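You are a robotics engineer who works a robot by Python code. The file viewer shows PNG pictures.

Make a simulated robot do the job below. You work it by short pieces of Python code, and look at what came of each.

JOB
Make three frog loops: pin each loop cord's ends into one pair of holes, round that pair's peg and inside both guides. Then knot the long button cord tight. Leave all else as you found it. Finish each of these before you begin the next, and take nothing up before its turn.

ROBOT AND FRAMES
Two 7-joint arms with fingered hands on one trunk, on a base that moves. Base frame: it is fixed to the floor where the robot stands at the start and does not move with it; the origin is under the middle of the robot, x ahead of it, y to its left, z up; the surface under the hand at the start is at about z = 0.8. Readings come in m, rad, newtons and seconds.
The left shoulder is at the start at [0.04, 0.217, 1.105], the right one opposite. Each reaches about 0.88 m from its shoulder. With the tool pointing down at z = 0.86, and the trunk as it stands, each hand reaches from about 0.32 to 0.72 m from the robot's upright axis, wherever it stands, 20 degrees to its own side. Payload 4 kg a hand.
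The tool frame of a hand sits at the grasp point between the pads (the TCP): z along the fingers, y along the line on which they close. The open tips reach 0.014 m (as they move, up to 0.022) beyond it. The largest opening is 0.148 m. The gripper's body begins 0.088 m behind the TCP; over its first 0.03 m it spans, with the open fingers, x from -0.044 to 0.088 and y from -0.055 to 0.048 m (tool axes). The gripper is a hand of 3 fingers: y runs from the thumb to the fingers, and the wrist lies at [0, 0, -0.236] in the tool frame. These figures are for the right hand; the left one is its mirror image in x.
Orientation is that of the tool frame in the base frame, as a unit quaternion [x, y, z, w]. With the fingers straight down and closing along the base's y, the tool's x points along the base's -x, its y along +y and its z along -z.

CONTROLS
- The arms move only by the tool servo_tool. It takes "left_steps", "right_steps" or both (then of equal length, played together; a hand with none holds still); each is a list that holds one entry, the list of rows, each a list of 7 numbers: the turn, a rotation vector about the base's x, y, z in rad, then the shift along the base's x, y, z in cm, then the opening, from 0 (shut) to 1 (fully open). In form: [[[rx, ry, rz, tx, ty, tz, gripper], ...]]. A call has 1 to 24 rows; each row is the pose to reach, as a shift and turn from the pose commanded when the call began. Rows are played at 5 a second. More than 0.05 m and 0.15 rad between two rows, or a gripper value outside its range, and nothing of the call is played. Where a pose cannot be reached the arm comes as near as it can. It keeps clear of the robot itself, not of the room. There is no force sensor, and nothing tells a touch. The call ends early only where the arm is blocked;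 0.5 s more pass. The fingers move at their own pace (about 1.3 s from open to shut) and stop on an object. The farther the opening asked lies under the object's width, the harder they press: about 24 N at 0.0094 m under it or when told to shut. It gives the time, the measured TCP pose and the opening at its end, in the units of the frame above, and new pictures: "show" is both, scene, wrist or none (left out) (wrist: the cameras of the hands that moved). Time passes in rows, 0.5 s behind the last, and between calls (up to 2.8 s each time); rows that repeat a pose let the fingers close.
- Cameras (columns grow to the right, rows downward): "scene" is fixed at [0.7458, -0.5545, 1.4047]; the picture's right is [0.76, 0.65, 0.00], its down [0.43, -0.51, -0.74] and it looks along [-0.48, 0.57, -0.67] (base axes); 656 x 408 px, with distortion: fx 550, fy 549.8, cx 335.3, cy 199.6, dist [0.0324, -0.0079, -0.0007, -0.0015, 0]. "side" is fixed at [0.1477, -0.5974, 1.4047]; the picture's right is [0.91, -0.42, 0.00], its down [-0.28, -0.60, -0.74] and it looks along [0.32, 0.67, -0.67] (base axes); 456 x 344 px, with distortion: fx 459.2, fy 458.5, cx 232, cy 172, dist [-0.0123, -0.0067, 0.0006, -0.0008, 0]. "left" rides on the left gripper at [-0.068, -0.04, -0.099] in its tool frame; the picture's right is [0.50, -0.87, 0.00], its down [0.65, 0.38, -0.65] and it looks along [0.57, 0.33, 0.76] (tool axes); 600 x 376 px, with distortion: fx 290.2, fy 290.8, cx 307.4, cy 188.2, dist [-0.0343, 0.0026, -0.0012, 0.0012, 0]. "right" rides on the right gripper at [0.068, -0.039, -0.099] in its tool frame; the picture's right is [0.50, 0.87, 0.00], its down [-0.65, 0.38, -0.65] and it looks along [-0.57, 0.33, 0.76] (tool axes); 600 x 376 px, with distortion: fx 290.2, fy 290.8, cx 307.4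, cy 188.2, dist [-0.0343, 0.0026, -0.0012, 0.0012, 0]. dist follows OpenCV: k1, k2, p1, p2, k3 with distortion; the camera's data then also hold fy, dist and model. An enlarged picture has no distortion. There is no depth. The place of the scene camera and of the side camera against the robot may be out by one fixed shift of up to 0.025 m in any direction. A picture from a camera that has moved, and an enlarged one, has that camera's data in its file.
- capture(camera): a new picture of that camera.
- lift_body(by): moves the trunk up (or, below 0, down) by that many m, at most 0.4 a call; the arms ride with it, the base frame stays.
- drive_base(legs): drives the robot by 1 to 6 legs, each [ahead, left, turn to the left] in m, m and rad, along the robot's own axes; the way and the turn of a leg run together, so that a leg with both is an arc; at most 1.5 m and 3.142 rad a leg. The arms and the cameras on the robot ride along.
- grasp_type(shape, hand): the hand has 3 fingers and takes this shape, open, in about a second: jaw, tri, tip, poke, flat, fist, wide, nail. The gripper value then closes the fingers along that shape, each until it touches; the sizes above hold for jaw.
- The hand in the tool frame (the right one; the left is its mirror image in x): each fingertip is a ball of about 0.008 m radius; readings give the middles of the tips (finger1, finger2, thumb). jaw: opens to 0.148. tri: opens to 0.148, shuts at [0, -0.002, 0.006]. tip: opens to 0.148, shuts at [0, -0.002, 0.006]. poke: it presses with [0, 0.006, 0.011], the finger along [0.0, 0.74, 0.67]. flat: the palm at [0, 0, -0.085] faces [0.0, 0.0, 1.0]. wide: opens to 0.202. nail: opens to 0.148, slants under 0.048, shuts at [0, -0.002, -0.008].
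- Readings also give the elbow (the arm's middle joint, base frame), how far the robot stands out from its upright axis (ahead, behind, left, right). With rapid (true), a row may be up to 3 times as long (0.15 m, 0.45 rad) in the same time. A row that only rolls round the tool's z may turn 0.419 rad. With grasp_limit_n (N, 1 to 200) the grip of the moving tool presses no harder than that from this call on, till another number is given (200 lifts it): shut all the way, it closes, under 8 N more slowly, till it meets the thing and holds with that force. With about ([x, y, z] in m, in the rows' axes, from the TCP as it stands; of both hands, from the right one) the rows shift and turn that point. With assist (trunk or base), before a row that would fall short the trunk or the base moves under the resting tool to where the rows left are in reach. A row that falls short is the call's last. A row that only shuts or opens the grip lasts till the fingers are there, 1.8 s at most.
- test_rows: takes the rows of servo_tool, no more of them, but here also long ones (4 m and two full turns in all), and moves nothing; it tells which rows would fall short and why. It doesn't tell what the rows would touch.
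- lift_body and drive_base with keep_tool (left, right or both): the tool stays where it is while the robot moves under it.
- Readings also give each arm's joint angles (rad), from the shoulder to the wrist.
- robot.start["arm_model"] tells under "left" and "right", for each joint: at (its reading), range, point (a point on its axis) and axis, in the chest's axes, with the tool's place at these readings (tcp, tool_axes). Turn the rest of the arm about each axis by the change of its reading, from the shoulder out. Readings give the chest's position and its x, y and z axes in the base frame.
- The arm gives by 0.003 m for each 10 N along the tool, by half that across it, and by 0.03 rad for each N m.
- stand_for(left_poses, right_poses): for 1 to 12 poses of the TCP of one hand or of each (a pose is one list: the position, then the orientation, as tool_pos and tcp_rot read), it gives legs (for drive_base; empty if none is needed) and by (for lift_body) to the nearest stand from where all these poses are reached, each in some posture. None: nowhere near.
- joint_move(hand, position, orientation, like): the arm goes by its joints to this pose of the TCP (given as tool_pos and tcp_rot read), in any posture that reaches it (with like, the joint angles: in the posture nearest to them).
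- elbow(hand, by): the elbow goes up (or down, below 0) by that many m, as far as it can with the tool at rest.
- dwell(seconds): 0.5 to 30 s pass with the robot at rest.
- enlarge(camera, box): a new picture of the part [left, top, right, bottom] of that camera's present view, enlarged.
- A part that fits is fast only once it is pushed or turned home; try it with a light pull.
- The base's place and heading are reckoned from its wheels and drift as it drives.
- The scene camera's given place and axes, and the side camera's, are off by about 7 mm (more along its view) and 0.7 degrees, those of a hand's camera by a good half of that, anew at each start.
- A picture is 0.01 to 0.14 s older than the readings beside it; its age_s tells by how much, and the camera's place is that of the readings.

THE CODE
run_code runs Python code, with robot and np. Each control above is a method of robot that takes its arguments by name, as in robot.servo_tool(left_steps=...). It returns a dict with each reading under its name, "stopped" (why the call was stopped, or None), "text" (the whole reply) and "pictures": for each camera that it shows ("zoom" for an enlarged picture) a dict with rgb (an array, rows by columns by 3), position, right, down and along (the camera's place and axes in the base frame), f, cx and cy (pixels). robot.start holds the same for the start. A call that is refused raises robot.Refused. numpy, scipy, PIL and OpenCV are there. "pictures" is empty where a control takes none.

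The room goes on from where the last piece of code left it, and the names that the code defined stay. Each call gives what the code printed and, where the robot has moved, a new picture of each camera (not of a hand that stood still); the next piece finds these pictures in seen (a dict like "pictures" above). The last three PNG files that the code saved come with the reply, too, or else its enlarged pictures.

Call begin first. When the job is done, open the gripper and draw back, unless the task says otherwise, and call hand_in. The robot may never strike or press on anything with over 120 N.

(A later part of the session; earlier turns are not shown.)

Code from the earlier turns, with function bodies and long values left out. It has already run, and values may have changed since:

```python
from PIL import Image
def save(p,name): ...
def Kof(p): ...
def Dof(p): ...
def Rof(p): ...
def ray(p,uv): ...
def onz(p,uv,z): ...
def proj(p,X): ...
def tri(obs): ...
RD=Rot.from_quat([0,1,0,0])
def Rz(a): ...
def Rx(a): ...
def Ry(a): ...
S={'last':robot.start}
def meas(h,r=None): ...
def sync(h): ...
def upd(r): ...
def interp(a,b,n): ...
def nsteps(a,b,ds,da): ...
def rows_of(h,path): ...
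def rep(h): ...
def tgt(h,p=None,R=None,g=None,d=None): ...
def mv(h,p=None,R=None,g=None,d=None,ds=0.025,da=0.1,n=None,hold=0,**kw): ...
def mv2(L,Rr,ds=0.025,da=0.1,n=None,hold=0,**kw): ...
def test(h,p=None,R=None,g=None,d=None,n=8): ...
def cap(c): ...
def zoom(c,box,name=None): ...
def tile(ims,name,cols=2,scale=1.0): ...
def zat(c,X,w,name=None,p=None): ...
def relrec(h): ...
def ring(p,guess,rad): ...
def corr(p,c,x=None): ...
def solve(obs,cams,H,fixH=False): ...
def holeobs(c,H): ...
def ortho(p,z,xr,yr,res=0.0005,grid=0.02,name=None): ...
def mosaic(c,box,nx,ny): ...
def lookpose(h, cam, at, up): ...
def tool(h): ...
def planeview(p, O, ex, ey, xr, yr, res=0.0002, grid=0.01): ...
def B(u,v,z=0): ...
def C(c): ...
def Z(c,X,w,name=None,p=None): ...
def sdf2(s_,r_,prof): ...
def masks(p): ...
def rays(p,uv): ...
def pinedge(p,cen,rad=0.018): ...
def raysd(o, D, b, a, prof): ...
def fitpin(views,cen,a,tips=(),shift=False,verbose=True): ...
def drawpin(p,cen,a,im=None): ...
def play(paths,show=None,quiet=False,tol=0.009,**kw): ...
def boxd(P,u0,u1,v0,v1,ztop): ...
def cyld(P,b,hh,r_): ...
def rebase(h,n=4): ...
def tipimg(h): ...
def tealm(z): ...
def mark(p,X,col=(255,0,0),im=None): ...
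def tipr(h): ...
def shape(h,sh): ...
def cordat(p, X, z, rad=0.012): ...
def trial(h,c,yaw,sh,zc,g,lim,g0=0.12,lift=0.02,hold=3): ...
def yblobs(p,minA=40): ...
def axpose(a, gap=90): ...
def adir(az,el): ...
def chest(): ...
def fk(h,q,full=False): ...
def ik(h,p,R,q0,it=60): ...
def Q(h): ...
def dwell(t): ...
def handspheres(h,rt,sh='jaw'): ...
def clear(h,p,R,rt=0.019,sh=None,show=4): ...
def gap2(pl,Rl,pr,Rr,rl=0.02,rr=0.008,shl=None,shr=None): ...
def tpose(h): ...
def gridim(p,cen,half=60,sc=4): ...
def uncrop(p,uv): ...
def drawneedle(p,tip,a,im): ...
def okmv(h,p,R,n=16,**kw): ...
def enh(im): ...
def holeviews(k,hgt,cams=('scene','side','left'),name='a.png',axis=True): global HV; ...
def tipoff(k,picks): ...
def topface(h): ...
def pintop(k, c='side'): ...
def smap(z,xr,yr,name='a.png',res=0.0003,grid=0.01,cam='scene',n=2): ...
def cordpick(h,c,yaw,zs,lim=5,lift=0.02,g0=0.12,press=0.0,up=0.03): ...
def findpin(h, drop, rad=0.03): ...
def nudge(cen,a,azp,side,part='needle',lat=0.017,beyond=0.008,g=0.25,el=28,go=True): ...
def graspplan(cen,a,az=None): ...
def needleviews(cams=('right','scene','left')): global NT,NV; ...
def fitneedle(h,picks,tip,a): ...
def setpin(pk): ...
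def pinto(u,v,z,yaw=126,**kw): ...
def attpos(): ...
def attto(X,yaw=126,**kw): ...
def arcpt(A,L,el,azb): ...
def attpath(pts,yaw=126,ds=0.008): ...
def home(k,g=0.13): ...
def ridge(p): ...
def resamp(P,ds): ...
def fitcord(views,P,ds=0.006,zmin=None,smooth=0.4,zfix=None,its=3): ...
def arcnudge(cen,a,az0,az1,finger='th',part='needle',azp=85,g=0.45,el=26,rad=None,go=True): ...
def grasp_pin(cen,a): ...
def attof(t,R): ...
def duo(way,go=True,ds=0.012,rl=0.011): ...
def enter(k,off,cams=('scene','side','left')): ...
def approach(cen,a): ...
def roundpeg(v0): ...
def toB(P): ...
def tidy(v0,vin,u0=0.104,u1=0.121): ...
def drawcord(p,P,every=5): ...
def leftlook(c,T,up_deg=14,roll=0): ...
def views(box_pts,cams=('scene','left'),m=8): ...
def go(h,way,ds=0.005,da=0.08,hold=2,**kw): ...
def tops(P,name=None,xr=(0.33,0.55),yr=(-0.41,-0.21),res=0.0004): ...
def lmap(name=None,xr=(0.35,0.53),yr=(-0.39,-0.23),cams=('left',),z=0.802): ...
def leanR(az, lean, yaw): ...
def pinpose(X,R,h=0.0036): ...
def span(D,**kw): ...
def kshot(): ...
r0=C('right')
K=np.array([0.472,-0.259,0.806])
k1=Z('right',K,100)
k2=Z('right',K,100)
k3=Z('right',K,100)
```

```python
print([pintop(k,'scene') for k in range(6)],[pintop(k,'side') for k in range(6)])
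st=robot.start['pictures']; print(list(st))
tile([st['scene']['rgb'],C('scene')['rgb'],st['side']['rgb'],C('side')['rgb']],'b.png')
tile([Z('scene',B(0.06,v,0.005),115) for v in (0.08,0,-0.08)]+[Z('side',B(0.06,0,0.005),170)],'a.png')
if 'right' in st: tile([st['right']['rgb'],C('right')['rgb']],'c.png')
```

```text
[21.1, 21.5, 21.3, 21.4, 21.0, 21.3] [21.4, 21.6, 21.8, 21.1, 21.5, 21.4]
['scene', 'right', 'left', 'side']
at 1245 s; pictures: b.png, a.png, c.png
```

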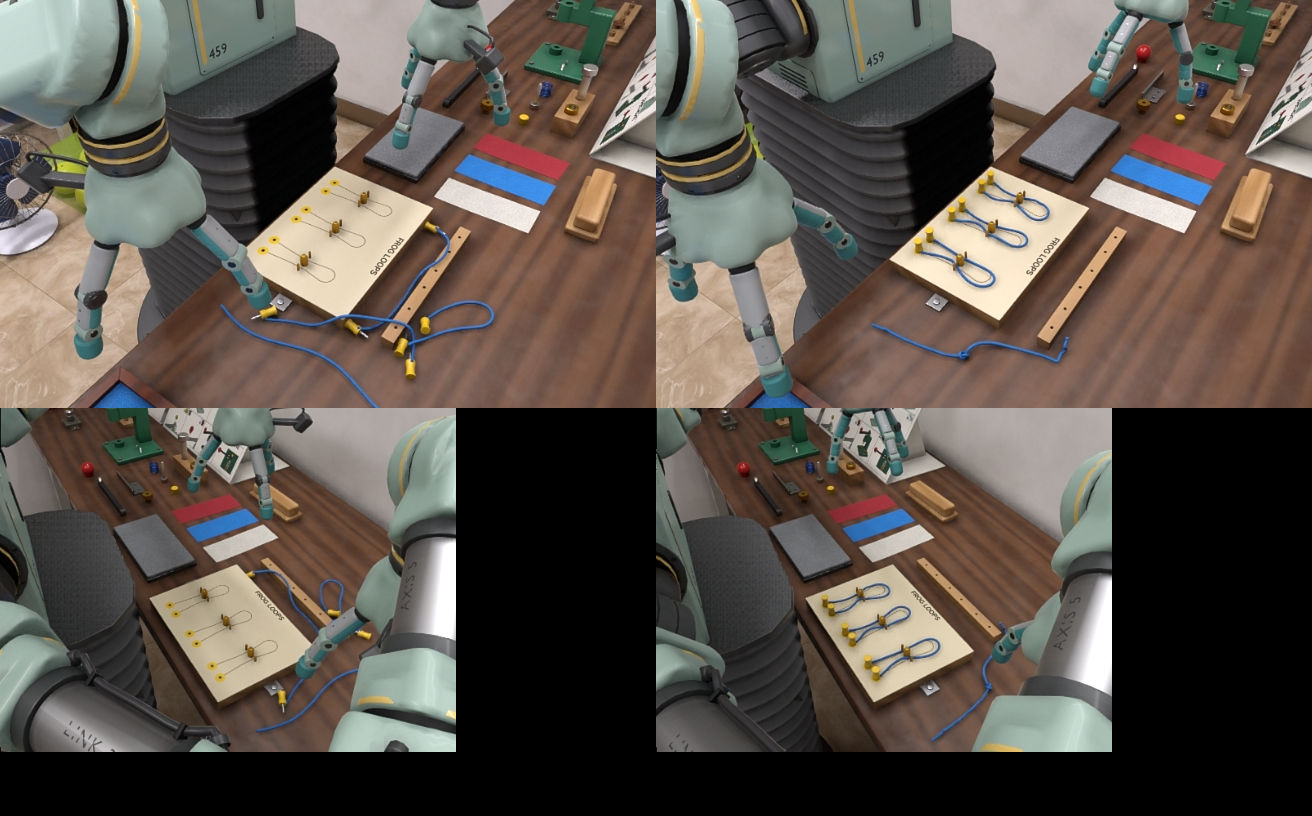

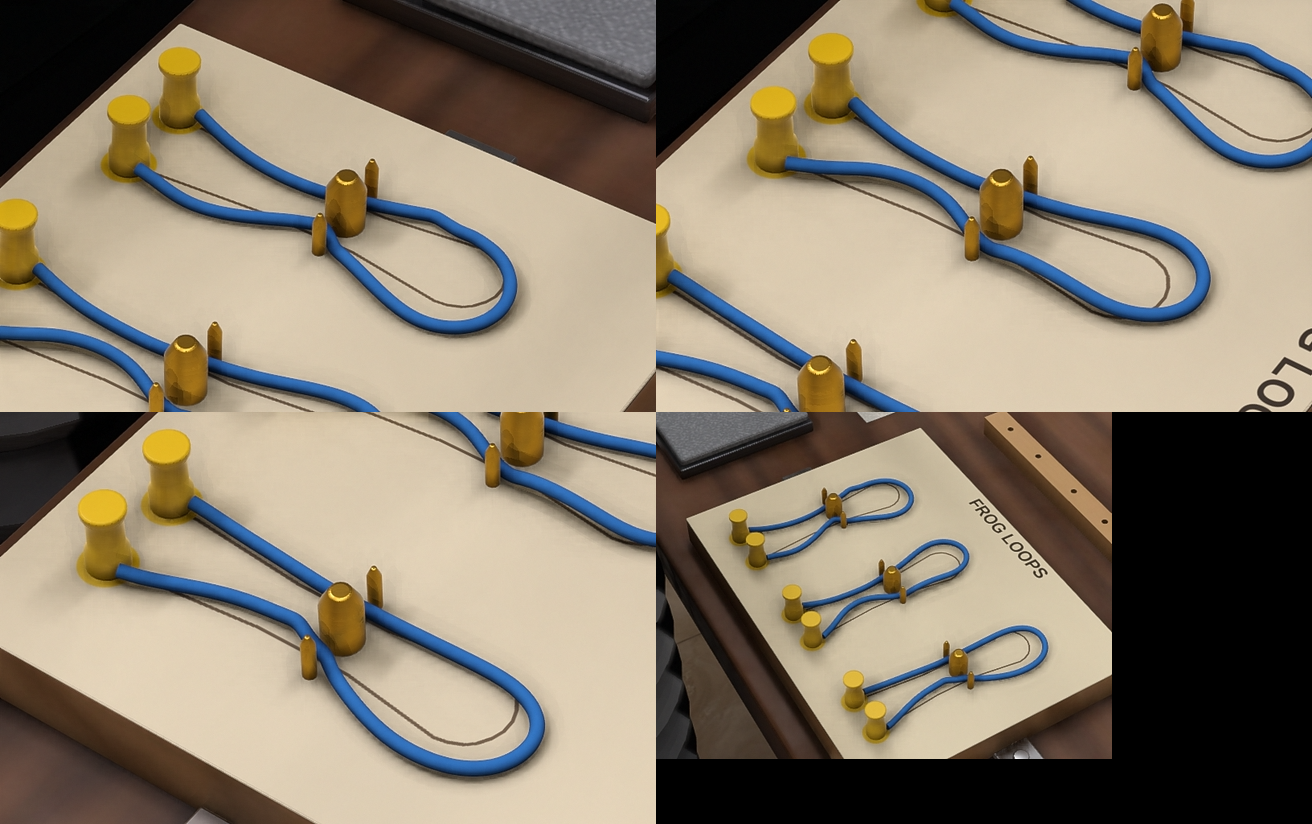

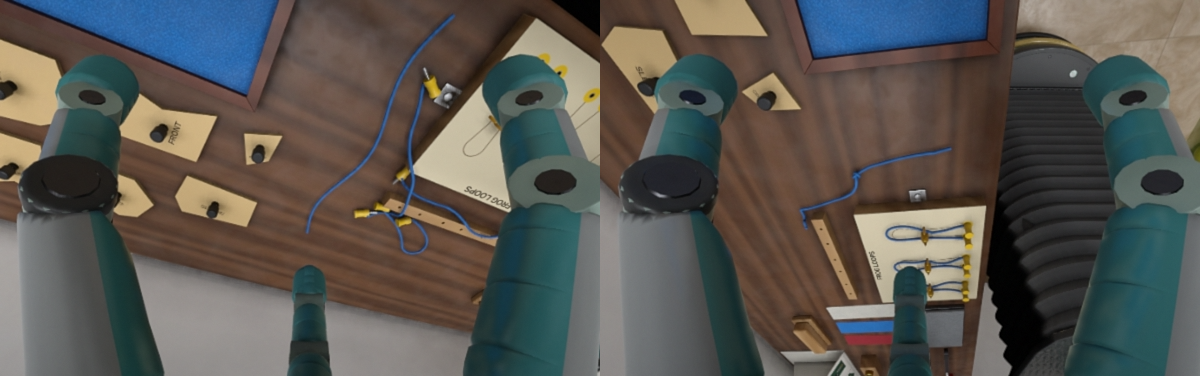

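```python
a=corr(st['right'],'right'); b=C('right')
tile([ortho(v,0.803,(0.42,0.70),(-0.50,-0.30),0.0006,0.02) for v in (a,b)],'a.png')
print(S['last']['left_grip_width'],S['last']['right_grip_width'],meas('left')[0],meas('right')[0])
```

```text
0.1471 0.1469 [0.4507 0.1191 1.022 ] [ 0.3993 -0.4208  1.0181]
at 1245 s; pictures: a.png
```

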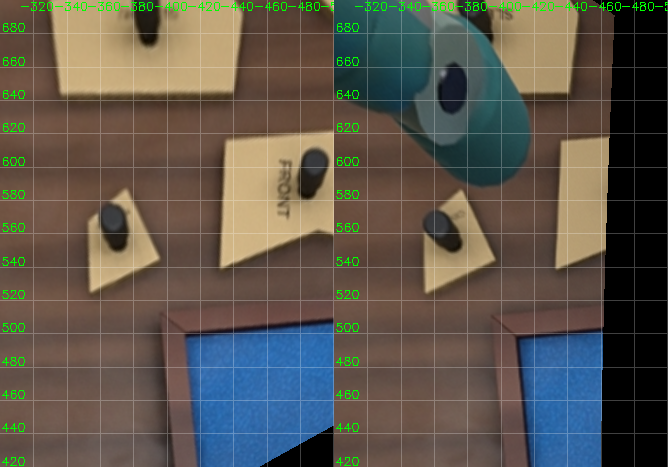

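Request:
hand_in()

```text
Handed in.
```

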